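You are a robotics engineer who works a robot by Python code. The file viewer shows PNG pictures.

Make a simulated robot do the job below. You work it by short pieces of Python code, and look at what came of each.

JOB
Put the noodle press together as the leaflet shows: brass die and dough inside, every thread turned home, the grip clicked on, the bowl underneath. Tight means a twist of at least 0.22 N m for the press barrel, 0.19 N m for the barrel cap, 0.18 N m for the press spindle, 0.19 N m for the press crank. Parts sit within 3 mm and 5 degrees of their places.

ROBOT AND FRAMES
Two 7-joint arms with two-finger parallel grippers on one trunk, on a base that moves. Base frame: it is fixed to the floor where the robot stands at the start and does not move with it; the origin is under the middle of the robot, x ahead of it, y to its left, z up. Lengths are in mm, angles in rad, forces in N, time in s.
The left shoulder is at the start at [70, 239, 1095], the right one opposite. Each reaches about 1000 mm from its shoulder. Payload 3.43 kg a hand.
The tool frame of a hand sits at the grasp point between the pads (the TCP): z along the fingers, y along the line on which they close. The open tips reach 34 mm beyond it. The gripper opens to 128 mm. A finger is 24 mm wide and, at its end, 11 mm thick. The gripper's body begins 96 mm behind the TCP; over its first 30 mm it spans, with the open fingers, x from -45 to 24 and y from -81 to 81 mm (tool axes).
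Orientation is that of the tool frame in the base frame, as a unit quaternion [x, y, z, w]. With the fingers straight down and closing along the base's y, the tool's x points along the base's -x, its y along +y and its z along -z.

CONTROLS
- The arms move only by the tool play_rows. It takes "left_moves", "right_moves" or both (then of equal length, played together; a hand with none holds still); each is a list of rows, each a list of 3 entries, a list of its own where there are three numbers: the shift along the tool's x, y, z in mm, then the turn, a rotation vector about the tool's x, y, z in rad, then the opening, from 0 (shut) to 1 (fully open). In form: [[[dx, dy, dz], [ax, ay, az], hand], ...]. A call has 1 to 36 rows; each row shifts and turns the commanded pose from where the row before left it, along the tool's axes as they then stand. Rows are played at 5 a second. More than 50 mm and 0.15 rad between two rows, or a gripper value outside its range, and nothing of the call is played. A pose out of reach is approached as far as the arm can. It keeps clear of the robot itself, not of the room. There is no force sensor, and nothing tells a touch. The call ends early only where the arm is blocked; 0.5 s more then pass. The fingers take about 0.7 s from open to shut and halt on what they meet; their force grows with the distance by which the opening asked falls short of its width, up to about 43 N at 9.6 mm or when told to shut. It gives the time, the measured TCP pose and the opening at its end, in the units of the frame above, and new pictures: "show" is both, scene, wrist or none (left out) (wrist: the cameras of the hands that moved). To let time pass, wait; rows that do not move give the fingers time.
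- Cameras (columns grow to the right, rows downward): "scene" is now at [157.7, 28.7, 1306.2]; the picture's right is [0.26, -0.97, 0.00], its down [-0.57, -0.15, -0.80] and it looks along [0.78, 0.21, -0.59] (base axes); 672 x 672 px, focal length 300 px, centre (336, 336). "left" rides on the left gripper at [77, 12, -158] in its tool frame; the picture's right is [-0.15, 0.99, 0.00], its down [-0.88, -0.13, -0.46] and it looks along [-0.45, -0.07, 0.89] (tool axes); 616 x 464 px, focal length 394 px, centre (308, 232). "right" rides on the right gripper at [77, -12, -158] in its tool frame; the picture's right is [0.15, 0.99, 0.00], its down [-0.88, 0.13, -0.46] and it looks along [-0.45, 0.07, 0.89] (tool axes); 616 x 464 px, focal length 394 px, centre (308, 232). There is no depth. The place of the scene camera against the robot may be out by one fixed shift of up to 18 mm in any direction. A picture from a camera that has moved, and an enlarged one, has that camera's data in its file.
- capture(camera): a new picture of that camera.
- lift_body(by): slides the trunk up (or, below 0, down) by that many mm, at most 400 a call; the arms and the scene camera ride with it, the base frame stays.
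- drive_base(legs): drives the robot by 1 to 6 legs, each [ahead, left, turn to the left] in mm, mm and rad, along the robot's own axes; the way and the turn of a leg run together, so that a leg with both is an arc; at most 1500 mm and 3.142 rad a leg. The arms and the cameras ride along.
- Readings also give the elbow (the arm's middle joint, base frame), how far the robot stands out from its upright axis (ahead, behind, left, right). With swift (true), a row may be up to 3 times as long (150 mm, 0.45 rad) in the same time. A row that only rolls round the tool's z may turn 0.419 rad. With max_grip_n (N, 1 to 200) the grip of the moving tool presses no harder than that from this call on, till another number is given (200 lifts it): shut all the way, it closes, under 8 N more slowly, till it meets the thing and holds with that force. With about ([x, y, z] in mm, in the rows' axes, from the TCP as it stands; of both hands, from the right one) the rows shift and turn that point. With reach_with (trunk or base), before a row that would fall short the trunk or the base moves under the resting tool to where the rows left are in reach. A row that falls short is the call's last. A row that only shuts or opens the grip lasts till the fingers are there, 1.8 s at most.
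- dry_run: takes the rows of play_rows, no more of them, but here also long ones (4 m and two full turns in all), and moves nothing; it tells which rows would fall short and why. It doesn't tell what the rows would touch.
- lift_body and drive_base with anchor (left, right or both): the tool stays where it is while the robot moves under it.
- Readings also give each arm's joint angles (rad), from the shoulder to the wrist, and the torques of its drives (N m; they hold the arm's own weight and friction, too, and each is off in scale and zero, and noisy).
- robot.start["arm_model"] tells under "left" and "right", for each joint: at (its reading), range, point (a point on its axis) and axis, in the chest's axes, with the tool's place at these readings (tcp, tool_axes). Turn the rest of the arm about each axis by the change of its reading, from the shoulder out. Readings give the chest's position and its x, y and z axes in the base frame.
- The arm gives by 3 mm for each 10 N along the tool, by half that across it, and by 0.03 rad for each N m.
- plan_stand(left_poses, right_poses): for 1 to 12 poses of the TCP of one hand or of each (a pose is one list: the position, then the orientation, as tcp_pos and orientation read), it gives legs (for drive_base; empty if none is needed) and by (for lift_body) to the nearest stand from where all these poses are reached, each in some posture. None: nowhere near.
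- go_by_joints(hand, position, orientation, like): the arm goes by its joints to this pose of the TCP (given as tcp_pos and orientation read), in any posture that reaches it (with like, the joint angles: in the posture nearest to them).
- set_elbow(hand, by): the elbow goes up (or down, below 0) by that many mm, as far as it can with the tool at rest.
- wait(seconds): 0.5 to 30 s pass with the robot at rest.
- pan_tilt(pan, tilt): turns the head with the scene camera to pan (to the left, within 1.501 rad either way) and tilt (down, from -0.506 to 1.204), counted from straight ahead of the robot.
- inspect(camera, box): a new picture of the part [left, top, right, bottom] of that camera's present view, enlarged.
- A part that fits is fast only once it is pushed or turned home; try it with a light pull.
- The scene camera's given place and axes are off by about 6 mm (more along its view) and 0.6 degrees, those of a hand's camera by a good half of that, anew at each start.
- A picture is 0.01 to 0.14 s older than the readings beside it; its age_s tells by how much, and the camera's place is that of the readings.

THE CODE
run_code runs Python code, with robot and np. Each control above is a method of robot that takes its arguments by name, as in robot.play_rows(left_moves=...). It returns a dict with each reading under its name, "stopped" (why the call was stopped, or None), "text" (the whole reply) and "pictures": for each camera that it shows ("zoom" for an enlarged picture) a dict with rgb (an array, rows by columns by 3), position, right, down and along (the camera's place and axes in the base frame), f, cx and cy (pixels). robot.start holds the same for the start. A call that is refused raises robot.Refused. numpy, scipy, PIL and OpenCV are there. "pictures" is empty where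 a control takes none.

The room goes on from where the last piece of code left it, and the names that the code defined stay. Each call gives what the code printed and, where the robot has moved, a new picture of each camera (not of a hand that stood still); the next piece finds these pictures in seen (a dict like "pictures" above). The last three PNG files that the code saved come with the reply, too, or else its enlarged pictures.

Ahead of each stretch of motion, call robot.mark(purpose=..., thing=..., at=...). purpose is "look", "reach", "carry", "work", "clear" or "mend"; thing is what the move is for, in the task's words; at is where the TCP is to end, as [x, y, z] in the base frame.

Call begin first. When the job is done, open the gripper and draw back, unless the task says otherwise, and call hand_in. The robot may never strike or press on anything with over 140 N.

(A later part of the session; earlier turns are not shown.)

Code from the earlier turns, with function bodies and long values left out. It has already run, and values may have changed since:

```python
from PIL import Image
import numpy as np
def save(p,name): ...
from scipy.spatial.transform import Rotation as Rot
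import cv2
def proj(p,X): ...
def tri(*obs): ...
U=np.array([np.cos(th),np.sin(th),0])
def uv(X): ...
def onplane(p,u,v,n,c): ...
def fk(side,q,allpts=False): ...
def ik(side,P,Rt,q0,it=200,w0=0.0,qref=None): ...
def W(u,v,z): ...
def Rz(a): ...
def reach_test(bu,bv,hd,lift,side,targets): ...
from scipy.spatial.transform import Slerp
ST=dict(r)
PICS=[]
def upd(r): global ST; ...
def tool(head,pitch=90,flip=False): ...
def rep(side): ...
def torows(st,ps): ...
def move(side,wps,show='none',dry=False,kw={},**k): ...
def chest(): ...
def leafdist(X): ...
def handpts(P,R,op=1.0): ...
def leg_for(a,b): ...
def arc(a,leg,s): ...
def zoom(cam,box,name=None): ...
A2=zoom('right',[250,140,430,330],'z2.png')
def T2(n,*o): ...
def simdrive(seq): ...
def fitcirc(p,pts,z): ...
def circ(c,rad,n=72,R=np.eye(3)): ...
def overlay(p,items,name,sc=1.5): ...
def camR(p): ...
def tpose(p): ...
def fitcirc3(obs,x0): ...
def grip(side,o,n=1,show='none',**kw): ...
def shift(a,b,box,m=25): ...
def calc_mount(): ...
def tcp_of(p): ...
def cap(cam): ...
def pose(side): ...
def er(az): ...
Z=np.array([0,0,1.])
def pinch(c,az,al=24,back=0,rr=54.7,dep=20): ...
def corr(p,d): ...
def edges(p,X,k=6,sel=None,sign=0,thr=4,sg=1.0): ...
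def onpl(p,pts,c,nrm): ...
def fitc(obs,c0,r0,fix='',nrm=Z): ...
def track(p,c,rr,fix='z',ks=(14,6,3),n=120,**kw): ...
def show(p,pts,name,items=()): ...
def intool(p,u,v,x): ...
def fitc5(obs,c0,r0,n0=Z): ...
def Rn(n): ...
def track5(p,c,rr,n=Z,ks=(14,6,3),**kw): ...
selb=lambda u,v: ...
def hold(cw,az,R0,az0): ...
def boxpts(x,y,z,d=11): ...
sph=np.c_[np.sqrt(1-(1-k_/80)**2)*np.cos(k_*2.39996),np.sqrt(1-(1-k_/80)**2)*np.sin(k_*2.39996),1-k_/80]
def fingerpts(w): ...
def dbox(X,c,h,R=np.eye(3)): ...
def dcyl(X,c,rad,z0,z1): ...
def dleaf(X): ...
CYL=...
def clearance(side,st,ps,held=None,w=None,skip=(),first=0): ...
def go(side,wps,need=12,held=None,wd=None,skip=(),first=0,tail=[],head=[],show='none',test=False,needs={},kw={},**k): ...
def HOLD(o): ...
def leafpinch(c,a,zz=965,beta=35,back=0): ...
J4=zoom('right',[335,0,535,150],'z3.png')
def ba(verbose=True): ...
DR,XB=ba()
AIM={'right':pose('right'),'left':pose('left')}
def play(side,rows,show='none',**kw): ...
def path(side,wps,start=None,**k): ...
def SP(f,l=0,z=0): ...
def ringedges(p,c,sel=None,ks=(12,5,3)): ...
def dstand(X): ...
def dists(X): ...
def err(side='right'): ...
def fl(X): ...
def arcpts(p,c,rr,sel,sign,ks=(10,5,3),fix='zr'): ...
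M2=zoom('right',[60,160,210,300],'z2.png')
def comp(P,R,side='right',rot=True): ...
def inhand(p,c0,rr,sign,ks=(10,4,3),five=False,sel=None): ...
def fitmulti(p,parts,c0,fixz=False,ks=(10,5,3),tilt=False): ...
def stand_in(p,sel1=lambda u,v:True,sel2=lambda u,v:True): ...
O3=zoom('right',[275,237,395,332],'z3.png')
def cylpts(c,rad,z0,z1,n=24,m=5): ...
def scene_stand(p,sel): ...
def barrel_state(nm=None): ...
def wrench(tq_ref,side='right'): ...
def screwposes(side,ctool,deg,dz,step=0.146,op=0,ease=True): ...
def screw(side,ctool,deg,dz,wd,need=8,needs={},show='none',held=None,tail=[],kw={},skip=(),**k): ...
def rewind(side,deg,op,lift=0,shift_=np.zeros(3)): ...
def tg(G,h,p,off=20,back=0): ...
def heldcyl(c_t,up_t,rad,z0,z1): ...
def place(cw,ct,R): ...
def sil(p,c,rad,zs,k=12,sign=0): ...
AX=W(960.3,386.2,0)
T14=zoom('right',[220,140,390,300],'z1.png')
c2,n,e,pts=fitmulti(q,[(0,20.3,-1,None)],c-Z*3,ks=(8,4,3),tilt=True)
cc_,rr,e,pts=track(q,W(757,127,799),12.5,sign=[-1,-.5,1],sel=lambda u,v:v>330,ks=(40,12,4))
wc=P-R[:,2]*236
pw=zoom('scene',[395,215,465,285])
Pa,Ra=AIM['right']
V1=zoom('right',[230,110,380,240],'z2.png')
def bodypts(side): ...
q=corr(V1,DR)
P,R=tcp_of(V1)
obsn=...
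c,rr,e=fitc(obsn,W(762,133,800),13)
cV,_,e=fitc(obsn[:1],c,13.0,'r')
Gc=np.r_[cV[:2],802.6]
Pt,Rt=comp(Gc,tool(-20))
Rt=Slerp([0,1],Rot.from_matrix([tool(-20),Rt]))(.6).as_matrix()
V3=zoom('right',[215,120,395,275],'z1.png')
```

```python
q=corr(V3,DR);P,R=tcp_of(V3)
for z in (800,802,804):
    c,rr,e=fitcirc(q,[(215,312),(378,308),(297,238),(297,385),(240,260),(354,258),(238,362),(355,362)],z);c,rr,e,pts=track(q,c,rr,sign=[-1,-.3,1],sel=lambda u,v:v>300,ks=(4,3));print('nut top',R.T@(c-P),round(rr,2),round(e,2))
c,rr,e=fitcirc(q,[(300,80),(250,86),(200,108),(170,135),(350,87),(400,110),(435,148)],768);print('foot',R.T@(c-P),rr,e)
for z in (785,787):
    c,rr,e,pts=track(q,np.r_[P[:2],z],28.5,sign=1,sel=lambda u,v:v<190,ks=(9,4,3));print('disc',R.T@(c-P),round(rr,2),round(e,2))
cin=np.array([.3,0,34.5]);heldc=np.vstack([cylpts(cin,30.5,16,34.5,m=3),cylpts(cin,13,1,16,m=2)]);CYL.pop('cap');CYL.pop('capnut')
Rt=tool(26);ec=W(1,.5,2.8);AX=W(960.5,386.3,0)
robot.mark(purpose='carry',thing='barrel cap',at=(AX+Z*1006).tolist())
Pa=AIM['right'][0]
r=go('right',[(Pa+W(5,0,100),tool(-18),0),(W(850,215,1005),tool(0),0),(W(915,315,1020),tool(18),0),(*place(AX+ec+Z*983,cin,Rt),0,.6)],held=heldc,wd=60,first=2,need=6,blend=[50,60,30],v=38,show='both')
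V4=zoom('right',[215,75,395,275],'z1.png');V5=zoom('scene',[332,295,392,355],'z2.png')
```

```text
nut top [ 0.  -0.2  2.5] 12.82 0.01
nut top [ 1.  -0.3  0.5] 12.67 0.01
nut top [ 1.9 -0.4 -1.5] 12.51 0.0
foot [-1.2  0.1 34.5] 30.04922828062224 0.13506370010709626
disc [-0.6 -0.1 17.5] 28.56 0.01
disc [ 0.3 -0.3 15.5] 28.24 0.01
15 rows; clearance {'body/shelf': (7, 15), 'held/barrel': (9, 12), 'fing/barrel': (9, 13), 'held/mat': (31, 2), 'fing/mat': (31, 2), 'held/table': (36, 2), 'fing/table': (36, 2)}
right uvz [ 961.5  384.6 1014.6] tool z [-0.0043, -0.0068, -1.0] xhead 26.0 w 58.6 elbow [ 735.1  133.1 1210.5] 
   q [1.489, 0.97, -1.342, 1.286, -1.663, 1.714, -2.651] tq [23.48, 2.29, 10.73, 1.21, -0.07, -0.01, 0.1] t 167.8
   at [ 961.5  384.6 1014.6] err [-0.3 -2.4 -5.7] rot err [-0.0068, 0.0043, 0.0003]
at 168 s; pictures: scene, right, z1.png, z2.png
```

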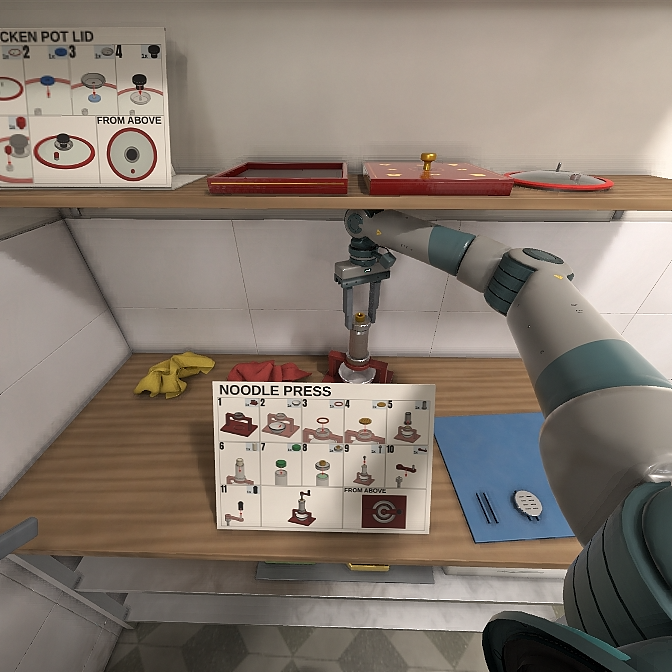

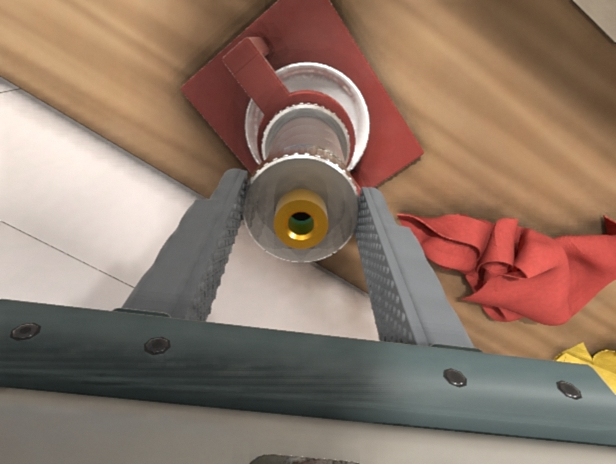

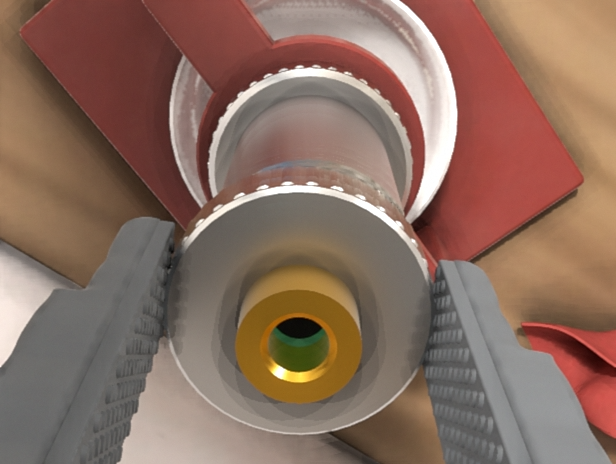

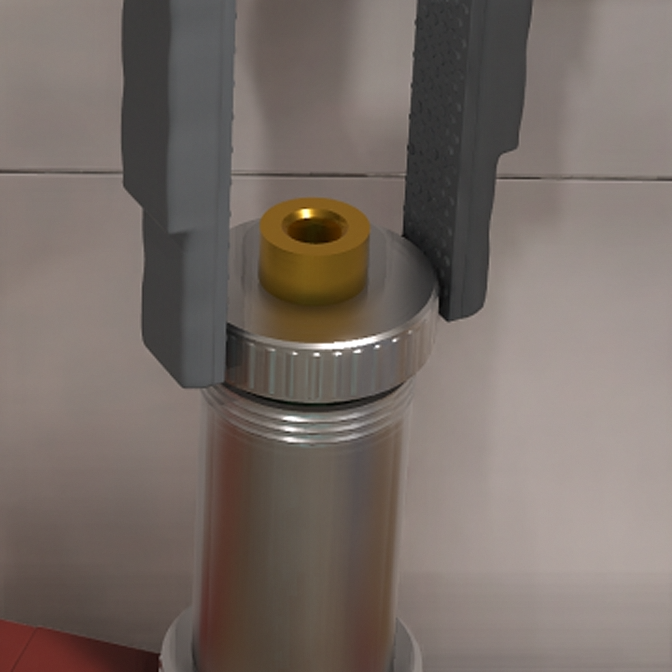

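```python
V6=zoom('right',[240,80,375,182]);q=corr(V6,DR);P,R=tcp_of(V6);cin=np.array([-.8,0,34.5]);cbot=P+R@cin
cn_,rr,e,p3=track(q,AX+Z*883.5,31.5,fix='zr',sign=1,sel=lambda u,v:v<290,ks=(10,4,3));print('barrel nut',uv(cn_),e,'cap bottom',uv(cbot))
cn2,rr,e,p3=track(q,cn_,31.5,fix='z',sign=1,sel=lambda u,v:v<290,ks=(3,));print('  free r',uv(cn2),rr)
show(q,p3,'z1.png')
o_=W(5,-9,0)
a,sd=sil(V5,AX+o_,12.9,[1003,1006,1009],k=20);b,_=sil(V5,AX+o_,25.6,[905,920,935,950],k=14);print(a.T,b.T,'hand cam says',(cbot-cn_)@sd)
c1,r1,e1,p1=track(V5,AX+o_+Z*1011,12.9,sign=[-1,-.3,1],sel=lambda u,v:v<232,ks=(20,6,3));print('scene brass top',uv(c1-o_),r1,(c1-o_-AX)@sd)
c2,r2,e2,p2=track(V5,AX+o_+Z*883.5,31.5,fix='zr',sign=0,ks=(10,4,3)) if 0 else (0,0,0,np.zeros((0,2)))
overlay(V5,[circ(AX+o_+Z*z,r_,60) for z,r_ in ((977,26.1),(950,25.6),(915,25.6))]+[circ(cbot+o_,30.05,60),circ(cbot+o_+Z*31,12.9,40)],'z2.png')
```

```text
barrel nut [959.4 385.3 883.5] 0.010951356385199063 cap bottom [962.  384.7 980. ]
  free r [959.3 385.3 883.5] 31.414218832699284
[[ 1.3  1.2  1.1]
 [13.2 13.1 13.1]] [[ 1.5  1.4  1.3  1.3]
 [24.6 24.5 24.5 24.4]] hand cam says 0.4458732175275416
scene brass top [ 960.3  385.2 1011. ] 13.259215730037736 1.0807973492110736
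at 168 s; pictures: z1.png, z2.png
```

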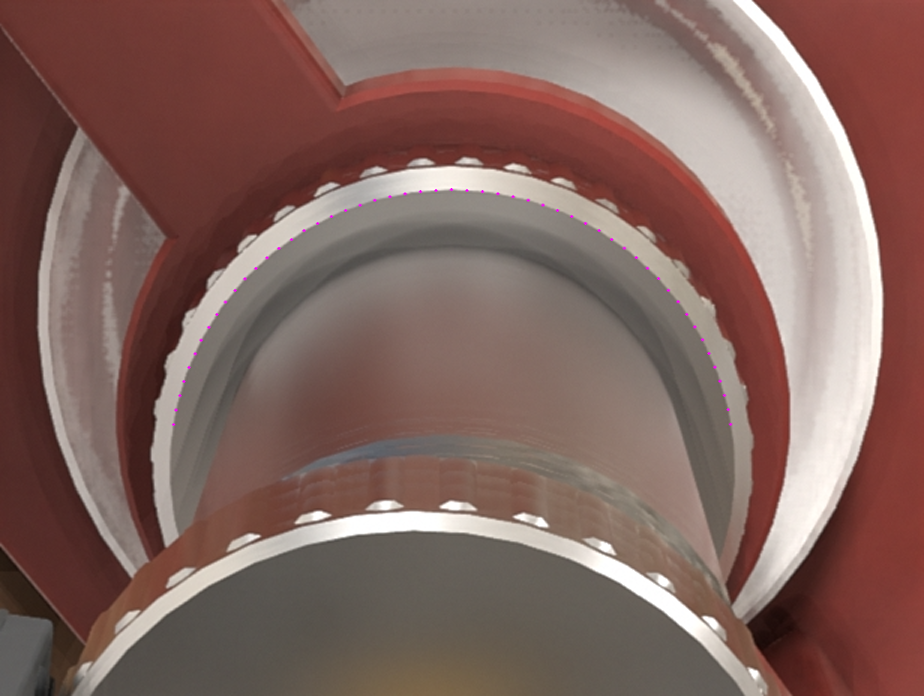

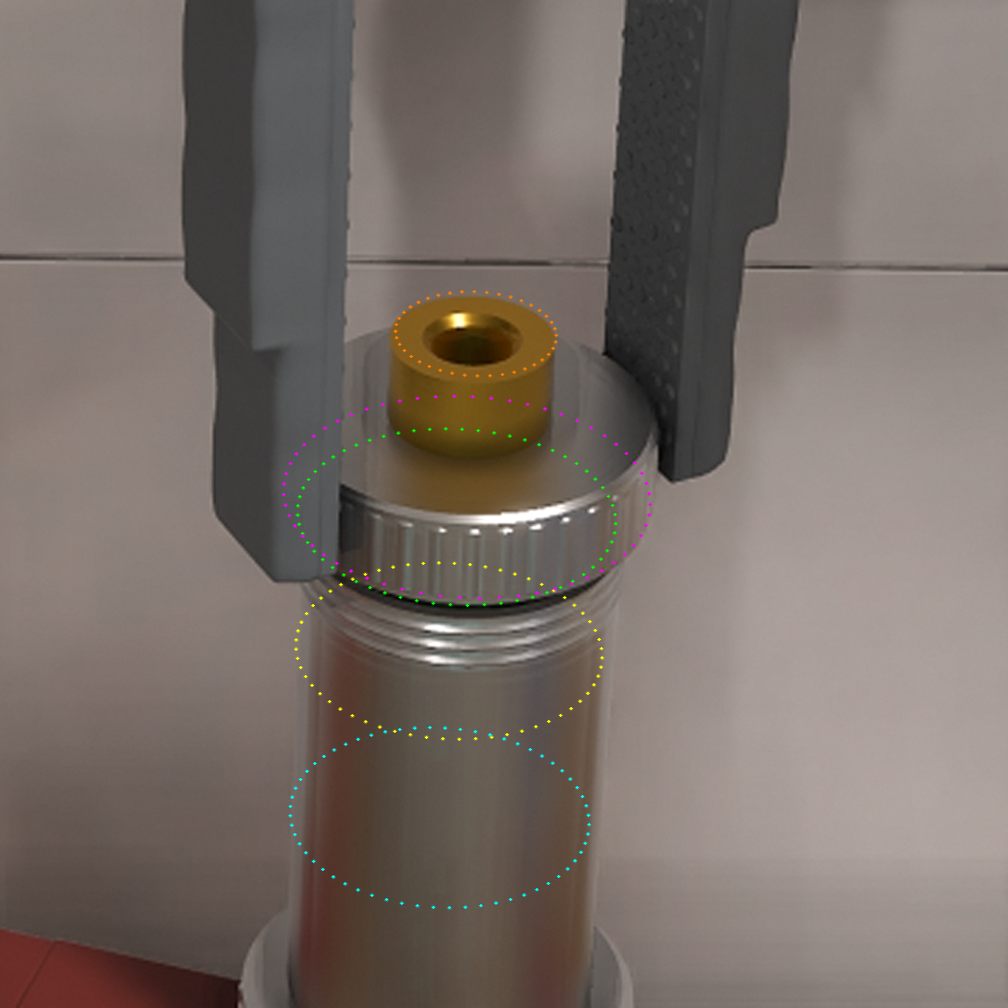

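```python
tqa=np.array(ST['right_joint torques']);Pa,Ra=AIM['right'];Rc=Rot.from_rotvec(-W(-.004,.003,0)).as_matrix()
Pn_,Rn_=place(Pa+Ra@cin+W(-3,.3,0),cin,Rc@Ra)
robot.mark(purpose='work',thing='barrel cap (set on the thread)',at=(AX+Z*1005).tolist())
r=go('right',[(Pn_-Z*.5,Rn_,0,.5),(Pn_-Z*12,Rn_,0)],wd=60,need=-1,v=3.5,blend=0,show='none');wrench(tqa)
def capstate(nm=None):
    p=zoom('scene',[332,300,392,380]);cs,e,ps_=scene_stand(p,lambda u,v:200<u<395 and v>525);off=cs-SP(0,0,850.6)
    c1,r1,e1,p1=track(p,SP(0,0,1000)+off,13.1,fix='zr',sign=[-1,-.3,1],ks=(30,10,4),sel=lambda u,v:v<proj(p,SP(0,0,1000)+off)[1]+5)
    Xb=onplane(p,*proj(p,c1),U,(SP(0)+off)@U);print('brass top by scene',uv(Xb-off),round(e1,2),round(e,2))
    if nm: show(p,np.vstack([ps_,p1]),nm)
    return p
capstate('z1.png');V7=zoom('right',[215,120,395,275],'z2.png');print(shift(V3,V7,(200,225,400,400)))
```

```text
7 rows; clearance {'fing/barrel': (3, 6), 'body/shelf': (7, 1)}
right uvz [ 959.6  384.7 1004.4] tool z [0.001, 0.0001, -1.0] xhead 25.9 w 58.5 elbow [ 736.7  131.8 1207. ] 
   q [1.47, 0.976, -1.342, 1.304, -1.667, 1.691, -2.639] tq [20.12, 0.82, 9.31, 0.04, 0.38, -0.24, -0.04] t 169.4
   at [ 959.6  384.7 1004.4] err [ 0.9 -2.4 -3.9] rot err [-0.0039, 0.002, -0.0018]
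   hand exerts F [ 1.7  1.1 -5.5] M [0.19, 0.57, 0.13]
brass top by scene [ 959.1  387.2 1003.6] 0.09 0.11
(0.27, -3.51, 0.59)
at 169 s; pictures: scene, right, z1.png, z2.png
```

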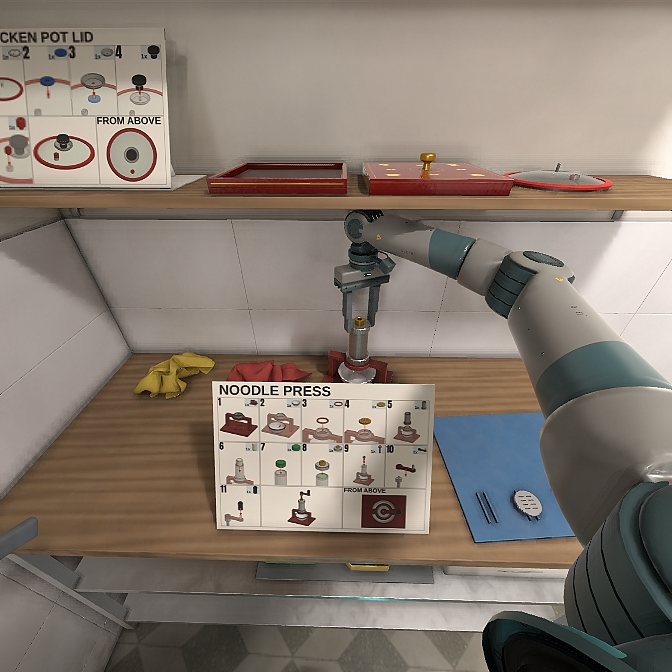

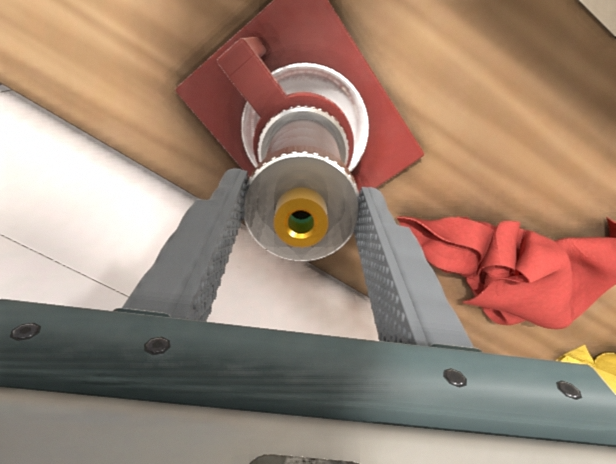

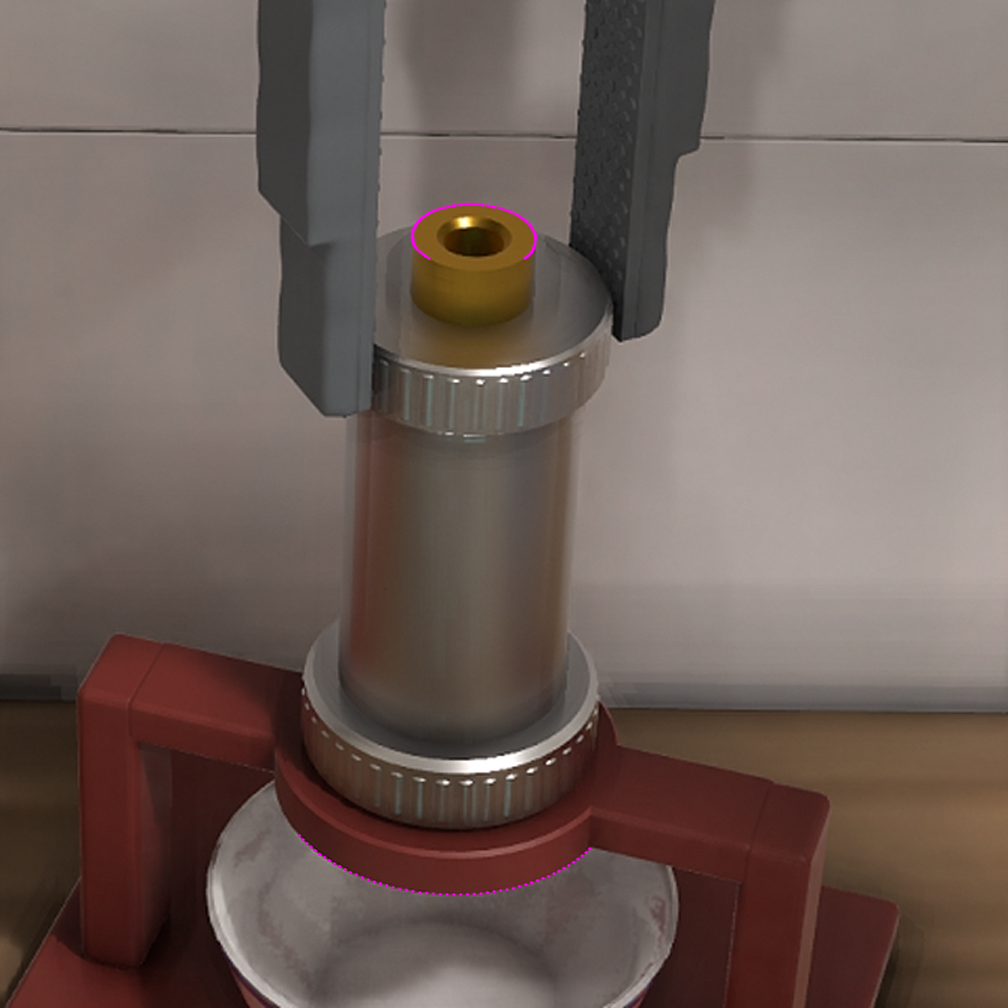

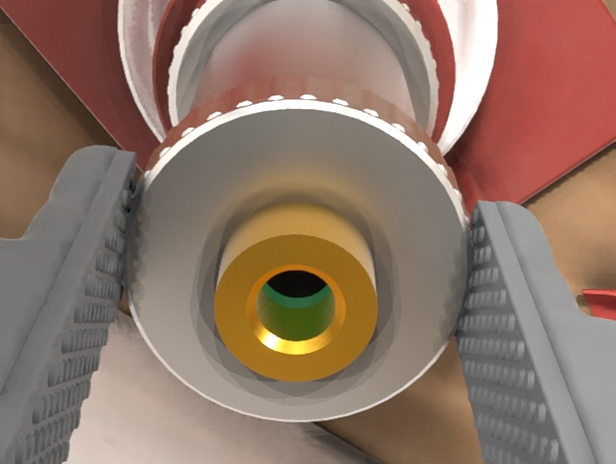

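```python
V8=zoom('right',[240,135,370,200]);tqc=np.array(ST['right_joint torques'])
robot.mark(purpose='work',thing='barrel cap (screw on)',at=(AX+Z*1001).tolist())
r=screw('right',[-.3,0,25],300,2.8,60,need=-1,needs={'body/wall':8,'body/shelf':6},show='none',kw=dict(max_grip_n=20),step=.149);wrench(tqa);capstate('z1.png')
V9=zoom('right',[240,135,370,200],'z2.png');save(V8,'z3.png');print(shift(V8,V9,(200,135,420,200),m=15))
```

```text
37 rows; clearance {'fing/barrel': (3, 1), 'body/wall': (12, 27), 'body/shelf': (19, 1)}
right uvz [ 960.4  384.7 1002.8] tool z [-0.0017, 0.0029, -1.0] xhead 86.2 w 58.3 elbow [ 734.4  136.  1183.4] 
   q [1.358, 0.956, -1.157, 1.299, -1.754, 1.759, 2.574] tq [19.64, 1.44, 8.78, 2.03, 0.74, -0.15, 0.18] t 177.7
   at [ 960.4  384.7 1002.8] err [ 1.4 -2.2 -2.7] rot err [-0.0017, -0.0003, 0.0031]
   hand exerts F [-3.1  1.4 -6.1] M [0.26, -0.14, -0.08]
brass top by scene [ 959.1  387.7 1000. ] 0.12 0.11
(-0.38, 0.14, 0.96)
at 178 s; pictures: scene, right, z1.png, z2.png, z3.png
```

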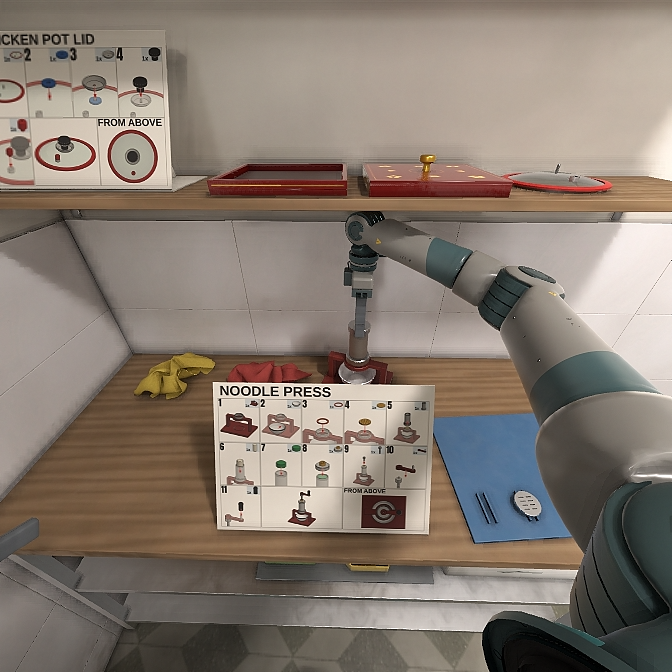

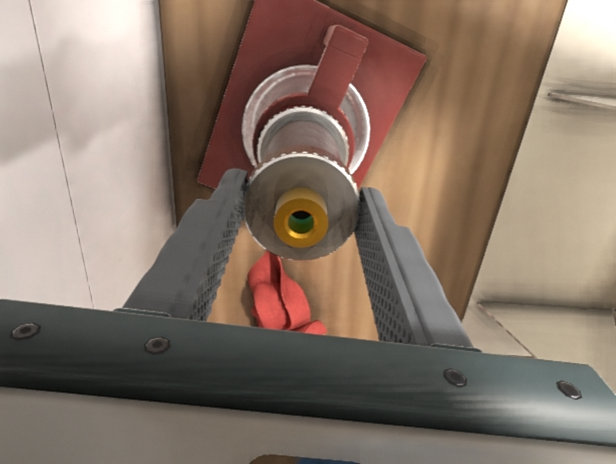

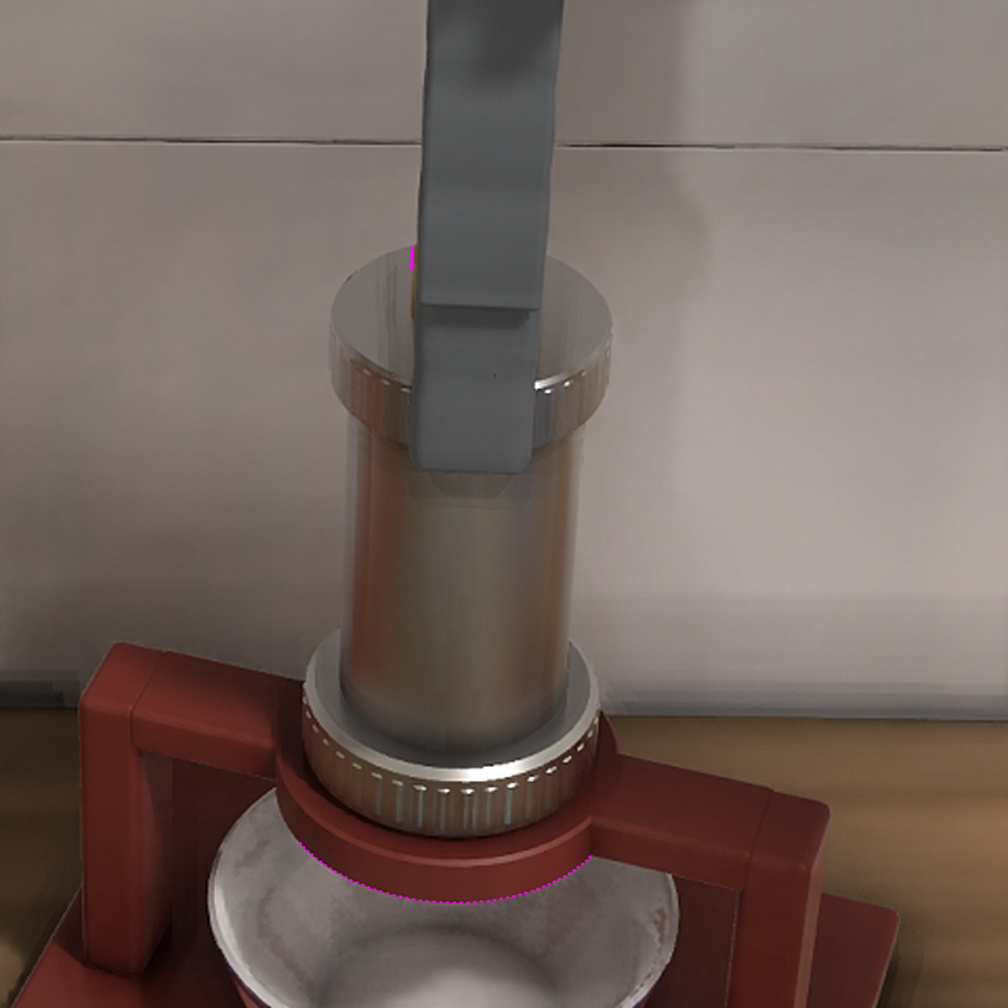

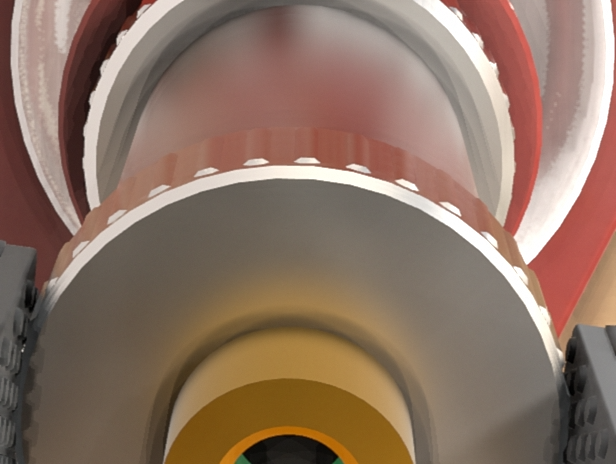

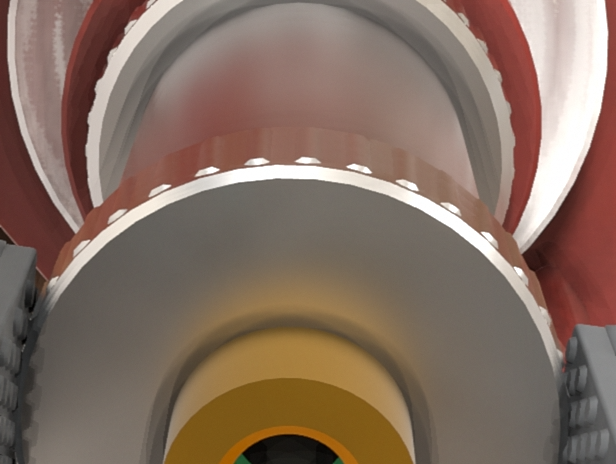

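```python
print(ST['chest position'])
r=play('right',rewind('right',300,.56,lift=-7)+[HOLD(0)]);rep('right');tqc=np.array(ST['right_joint torques'])
V8=zoom('right',[240,135,370,200])
r=screw('right',[0,0,15],170,1.2,60,need=-1,needs={'body/wall':8,'body/shelf':6},show='none',step=.149);wrench(tqc)
V9=zoom('right',[240,135,370,200],'z2.png');save(V8,'z3.png');print(shift(V8,V9,(200,175,420,240),m=15))
```

```text
[50.4, 412.4, 1227.6]
right uvz [960.  385.8 993.1] tool z [-0.0041, 0.0007, -1.0] xhead 26.0 w 59.2 elbow [ 732.5  128.2 1202.5] 
   q [1.459, 0.976, -1.358, 1.299, -1.662, 1.669, -2.646] tq [20.93, 0.91, 9.63, 2.67, 0.62, 0.0, 0.06] t 182.6
21 rows; clearance {'fing/barrel': (3, 1), 'body/shelf': (29, 1)}
right uvz [961.8 385.  991.9] tool z [0.0002, -0.001, -1.0] xhead -144.0 w 59.2 elbow [ 734.4  134.4 1189. ] 
   q [1.396, 0.967, -1.258, 1.299, -1.714, 1.703, 0.319] tq [21.48, 3.88, 9.45, 2.17, 0.47, 0.67, 0.01] t 187.3
   at [961.8 385.  991.9] err [ 2.8 -2.1 -5.4] rot err [0.0032, 0.0025, 0.0]
   hand exerts F [-1.  -3.9  1.4] M [0.25, 0.03, 0.05]
(-2.0, 15.0, 0.01)
at 187 s; pictures: scene, right, z2.png, z3.png
```

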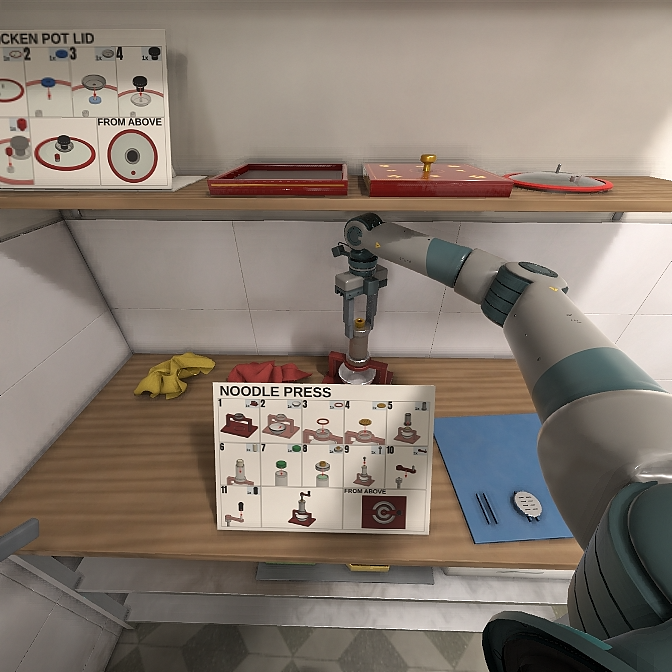

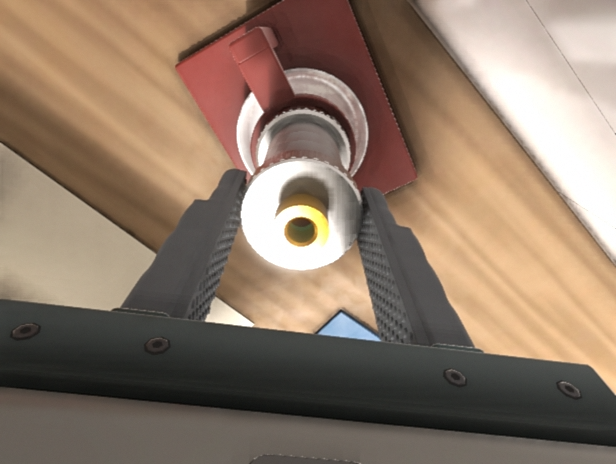

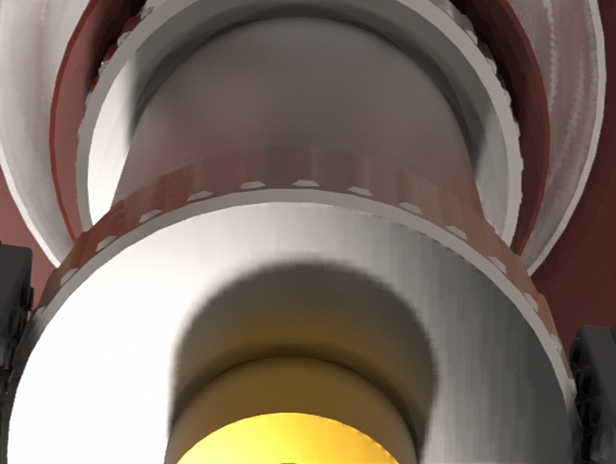

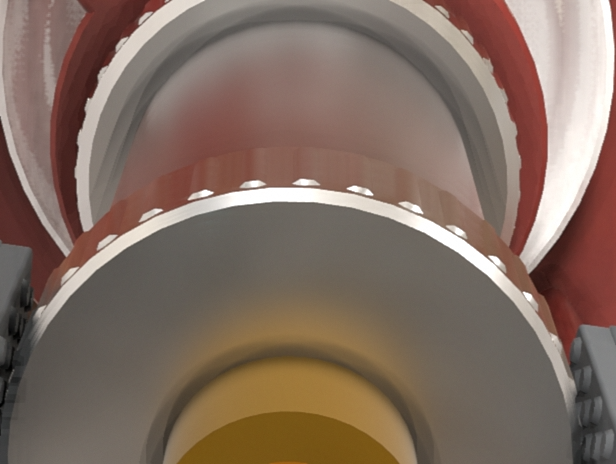

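```python
r=screw('right',[0,0,15],142,1.0,60,need=-1,needs={'body/wall':8,'body/shelf':6},show='none',step=.149);wrench(tqc)
V9=zoom('right',[240,135,370,200],'z2.png');print(shift(V8,V9,(200,175,420,240),m=15))
```

```text
18 rows; clearance {'fing/barrel': (3, 18), 'body/wall': (13, 7)}
right uvz [958.9 384.9 991.5] tool z [-0.0044, -0.0024, -1.0] xhead 74.2 w 59.2 elbow [ 735.8  136.4 1179.5] 
   q [1.351, 0.956, -1.171, 1.295, -1.754, 1.744, 2.784] tq [19.58, 2.66, 9.47, 1.26, 0.53, 0.65, 0.21] t 191.4
   at [958.9 384.9 991.5] err [-0.2 -2.  -4.8] rot err [-0.004, -0.0003, 0.004]
   hand exerts F [ 0.  -3.1 -0.5] M [0.17, 0.32, -0.15]
(-0.54, -1.09, 0.98)
at 191 s; pictures: scene, right, z2.png
```

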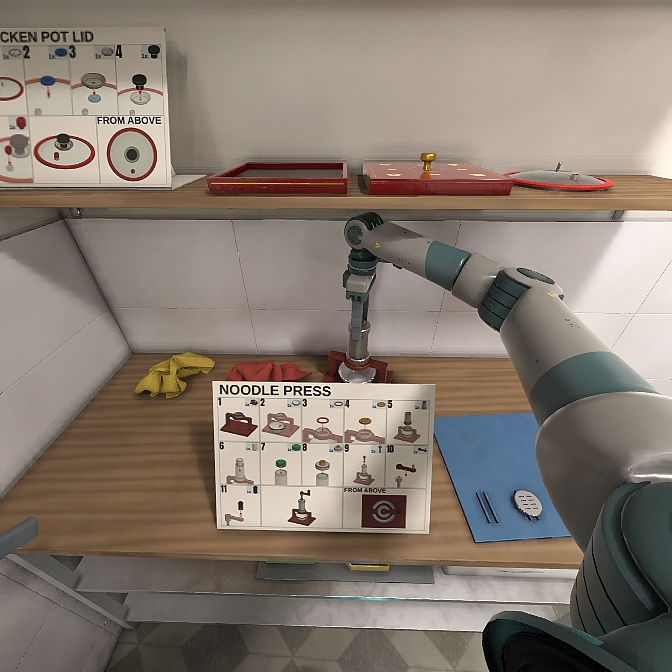

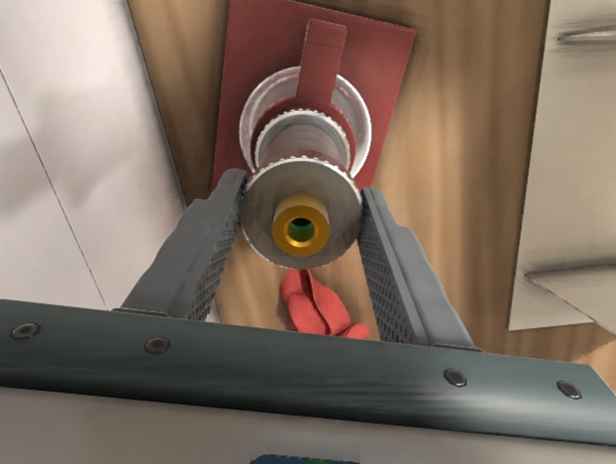

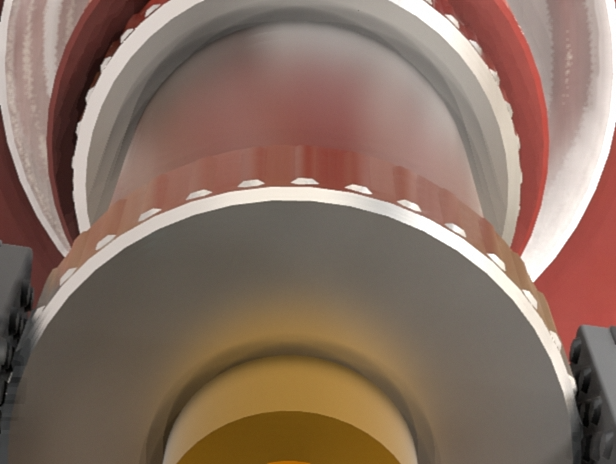

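```python
r=play('right',rewind('right',290,.56)+[HOLD(0)]);rep('right');tqc=np.array(ST['right_joint torques'])
V8=zoom('right',[240,135,370,200])
r=screw('right',[0,0,15],105,0.5,60,need=-1,needs={'body/wall':8,'body/shelf':6},show='none',step=.149);wrench(tqc)
V9=zoom('right',[240,135,370,200],'z2.png');save(V8,'z3.png');print(shift(V8,V9,(200,175,420,240),m=22))
```

```text
right uvz [958.  386.2 988.1] tool z [-0.0126, -0.0026, -0.9999] xhead 4.4 w 59.1 elbow [ 732.4  131.3 1197.3] 
   q [1.422, 0.969, -1.311, 1.29, -1.682, 1.684, -2.274] tq [21.54, 4.78, 9.1, -0.08, -0.33, 0.45, 0.05] t 196.2
14 rows; clearance {'fing/barrel': (3, 14)}
right uvz [961.4 386.5 987.9] tool z [0.0022, 0.0002, -1.0] xhead -100.6 w 58.2 elbow [ 734.8  130.5 1191.7] 
   q [1.408, 0.972, -1.285, 1.304, -1.702, 1.689, -0.436] tq [22.11, 3.92, 9.74, 1.09, 0.18, 0.49, 0.35] t 199.6
   at [961.4 386.5 987.9] err [ 2.4 -0.4 -7.9] rot err [-0.004, 0.0005, 0.0071]
   hand exerts F [-3.   1.5  1.7] M [-0.07, -0.22, -0.29]
(0.18, -14.18, 0.7)
at 200 s; pictures: scene, right, z2.png, z3.png
```

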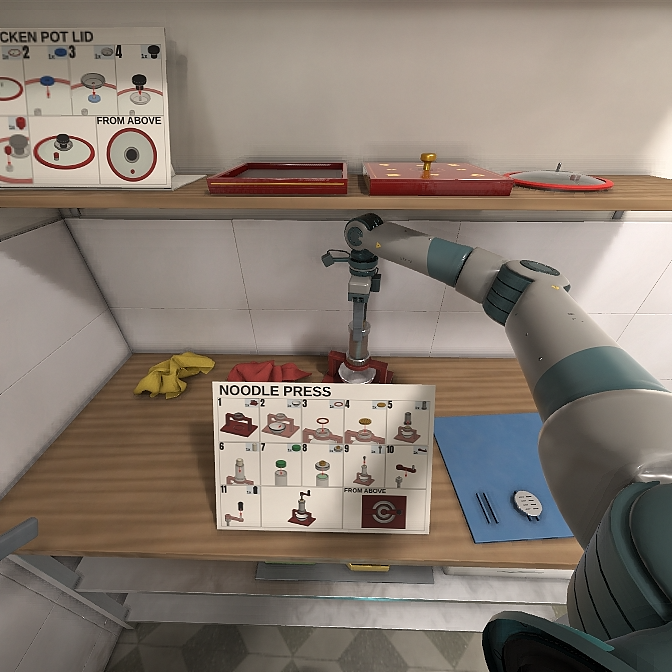

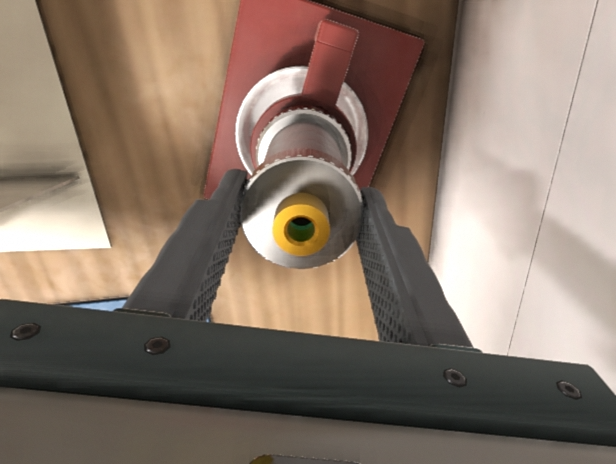

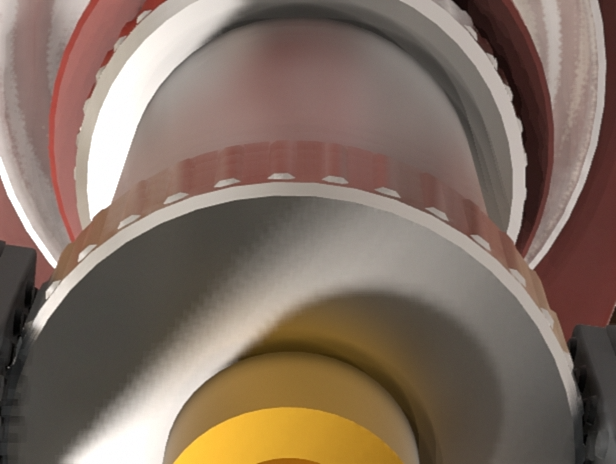

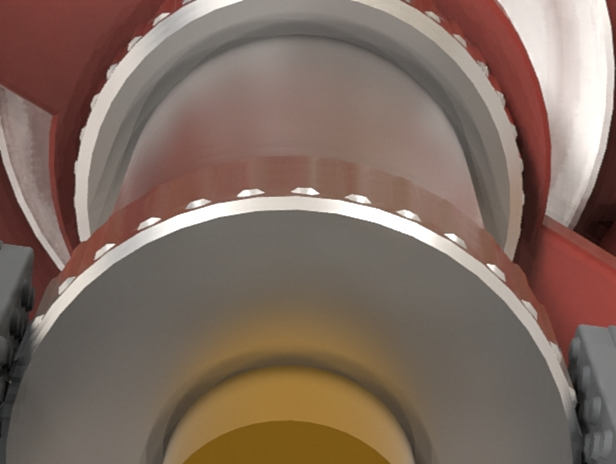

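```python
V8=zoom('right',[240,135,370,200])
r=screw('right',[0,0,15],16,0,60,need=-1,needs={'body/wall':8,'body/shelf':6},show='none',step=.07,kw=dict(max_grip_n=34));wrench(tqc)
V9=zoom('right',[240,135,370,200],'z2.png');print(shift(V8,V9,(200,160,420,225),m=22))
```

```text
5 rows; clearance {'fing/barrel': (3, 5)}
right uvz [960.9 384.6 989.7] tool z [-0.0001, -0.0011, -1.0] xhead -115.5 w 59.1 elbow [ 734.7  134.2 1188.4] 
   q [1.403, 0.97, -1.272, 1.304, -1.707, 1.696, -0.176] tq [21.99, 4.06, 10.54, 0.3, 0.22, 0.55, 0.83] t 201.0
   at [960.9 384.6 989.7] err [ 2.  -2.3 -6.1] rot err [-0.0043, 0.0039, 0.0267]
   hand exerts F [-2.7  1.5  2.7] M [-0.04, -0.04, -0.76]
(22.0, 15.0, 0.13)
at 201 s; pictures: scene, right, z2.png
```

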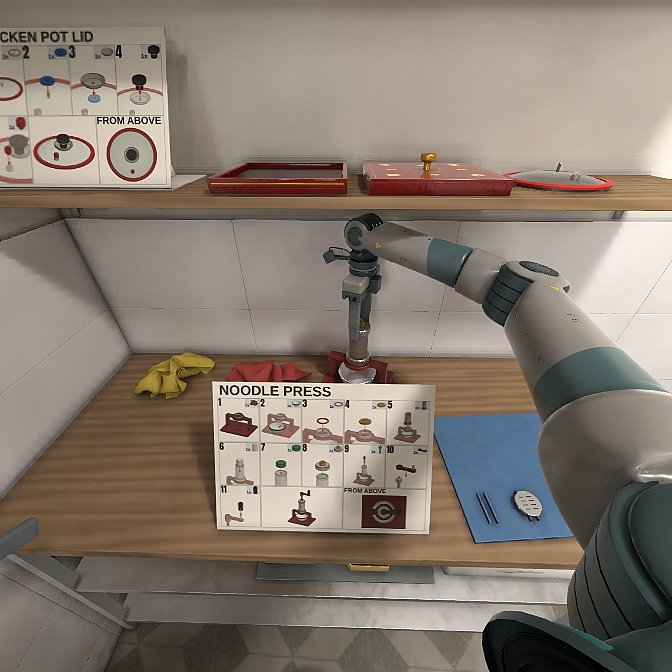

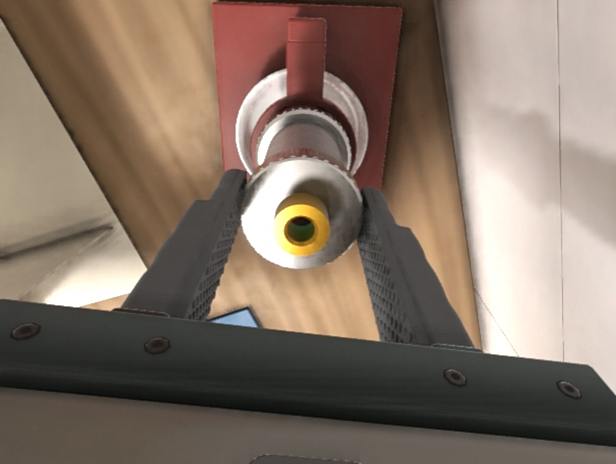

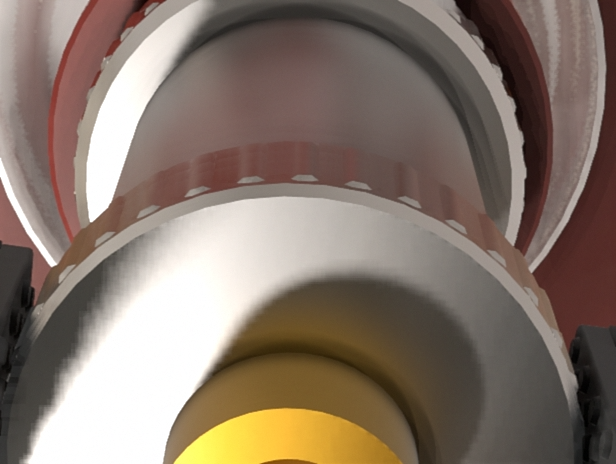

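```python
V10=zoom('right',[245,180,365,270],'z1.png');q=corr(V10,DR)
c,rr,e,pts=track(q,AX+Z*999,12.9,fix='r',sign=[-.3,-.3,1],sel=lambda u,v:v>230,ks=(30,10,4));print('brass top',uv(c),e);cbr=c
Tp=[p for p in PICS if p['cam']=='right' and abs(p['st']['time_s']-149.2)<.05][0]
qa=corr(M2,DR);qb=corr(Tp,DR);qc=corr(A2,DR)
tip=T2('stud top',(qa,182,370),(qb,542,289),(qc,219,436))
for z in (846,849,852):
    c,rr,e=fitcirc(qa,[(120,305),(135,275),(170,253),(215,247),(265,264),(300,297),(313,325),(150,372),(200,403),(235,410)],z);print('knob top',uv(c),round(rr,2),round(e,2))
for z in (828,832,836):
    c,rr,e=fitcirc(qa,[(200,208),(240,197),(290,205),(325,226),(350,262)],z);print('knob foot',uv(c),round(rr,2),round(e,2))
for z in (800,804,808):
    c,rr,e=fitcirc(qa,[(260,135),(300,115),(345,117),(390,140),(420,178)],z);c2,r2,_=fitcirc(qa,[(297,183),(325,166),(355,174),(373,205)],z);print('holder top',uv(c),round(rr,2),round(e,2),'hole',uv(c2),round(r2,2))
c,rr,e=fitcirc(qa,[(160,368),(182,350),(205,370),(184,389)],tip[2]);print('stud r',rr)
Image.fromarray(cv2.resize(Tp['rgb'][235:340,430:570],None,fx=5,fy=5,interpolation=cv2.INTER_CUBIC)).save('z2.png')
zoom('scene',[330,445,410,525],'z3.png');
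```

```text
brass top [961.2 385.6 995.7] 0.011133821153783252
stud top [ 798.3 -197.3  855.7] [1.7 2.6 4.3]
knob top [ 799.8 -197.9  846. ] 13.44 0.2
knob top [ 798.5 -195.8  849. ] 13.18 0.2
knob top [ 797.2 -193.6  852. ] 12.93 0.19
knob foot [ 800.6 -199.7  828. ] 13.81 0.11
knob foot [ 799.  -197.1  832. ] 13.49 0.11
knob foot [ 797.4 -194.4  836. ] 13.18 0.1
holder top [ 800.4 -199.5  800. ] 15.85 0.01 hole [ 800.6 -199.7  800. ] 6.64
holder top [ 799.  -197.2  804. ] 15.54 0.01 hole [ 799.2 -197.5  804. ] 6.51
holder top [ 797.6 -195.   808. ] 15.23 0.01 hole [ 797.9 -195.2  808. ] 6.38
stud r 3.0745350163910836
at 201 s; pictures: z1.png, z2.png, z3.png
```

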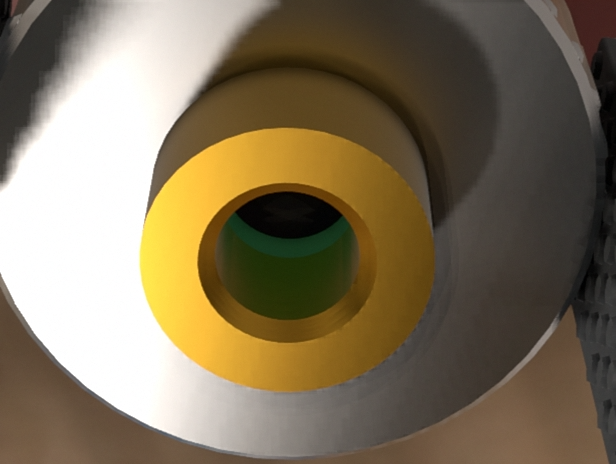

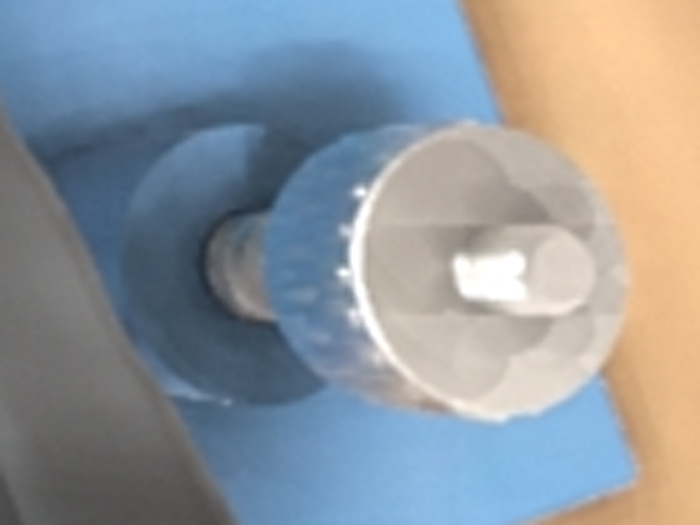

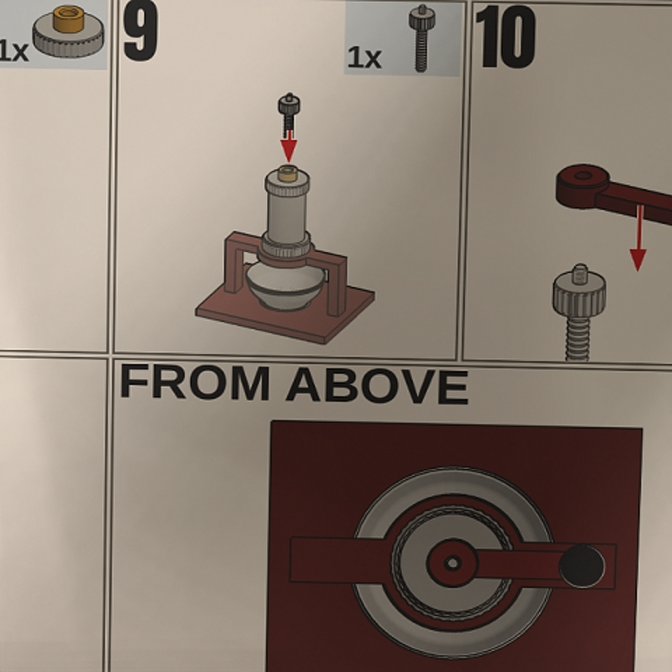

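```python
robot.mark(purpose='clear',thing='barrel cap',at=(AIM['right'][0]+W(-30,-65,5)).tolist())
play('right',[HOLD(.58)]);AIM['right']=pose('right');rep('right')
AX=W(960.7,386,0)
CYL.update(barrel=(960.7,386,25.5,883,977),cap=(960.7,386,30.2,965,983),capnut=(960.7,386,13,983,997),spindle=(799,-197,13.5,831,859),holder=(799,-197,15.6,768,805),crank=(639,-169,15,768,784),pin=(672,-228,12,768,812),grip=(578,-178,11,768,815))
Gs=W(799,-197,839.5);Pa,Ra=AIM['right']
robot.mark(purpose='reach',thing='press spindle',at=tg(Gs,50,45)[0].tolist())
r=go('right',[(Pa-Ra[:,0]*75+Z*3,Ra,.58),(W(850,60,965),tool(58,62,True),.48),(tg(Gs,50,45,back=55)[0]+Z*35,tool(50,45,True),.38),(*tg(Gs,50,45,back=45),.38,.6)],need=12,needs={'fing/cap':3,'fing/barrel':5},blend=[30,90,20],show='both')
X1=zoom('right',[240,140,370,270],'z1.png')
```

```text
right uvz [961.2 386.9 990.1] tool z [-0.0009, 0.0, -1.0] xhead -116.9 w 74.3 elbow [ 735.8  132.6 1191. ] 
   q [1.403, 0.969, -1.272, 1.299, -1.707, 1.698, -0.154] tq [22.95, 2.55, 10.15, 0.32, -0.09, 0.19, 0.02] t 201.9
18 rows; clearance {'fing/cap': (7, 1), 'fing/barrel': (12, 1), 'fing/spindle': (18, 18), 'fing/capnut': (24, 1), 'body/shelf': (35, 2), 'body/wall': (38, 1)}
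right uvz [ 770.7 -233.5  884.6] tool z [0.456, 0.5404, -0.7071] xhead -129.7 w 48.6 elbow [ 397.2 -173.6 1160.9] 
   q [1.806, 2.11, -2.1, 0.939, -0.635, 1.21, -1.695] tq [-9.43, -6.5, 8.6, -1.28, 0.7, 0.02, 0.15] t 206.1
   at [ 770.7 -233.5  884.6] err [ 1.2 -1.3 -0.8] rot err [-0.0027, -0.0033, 0.0015]
at 206 s; pictures: scene, right, z1.png
```

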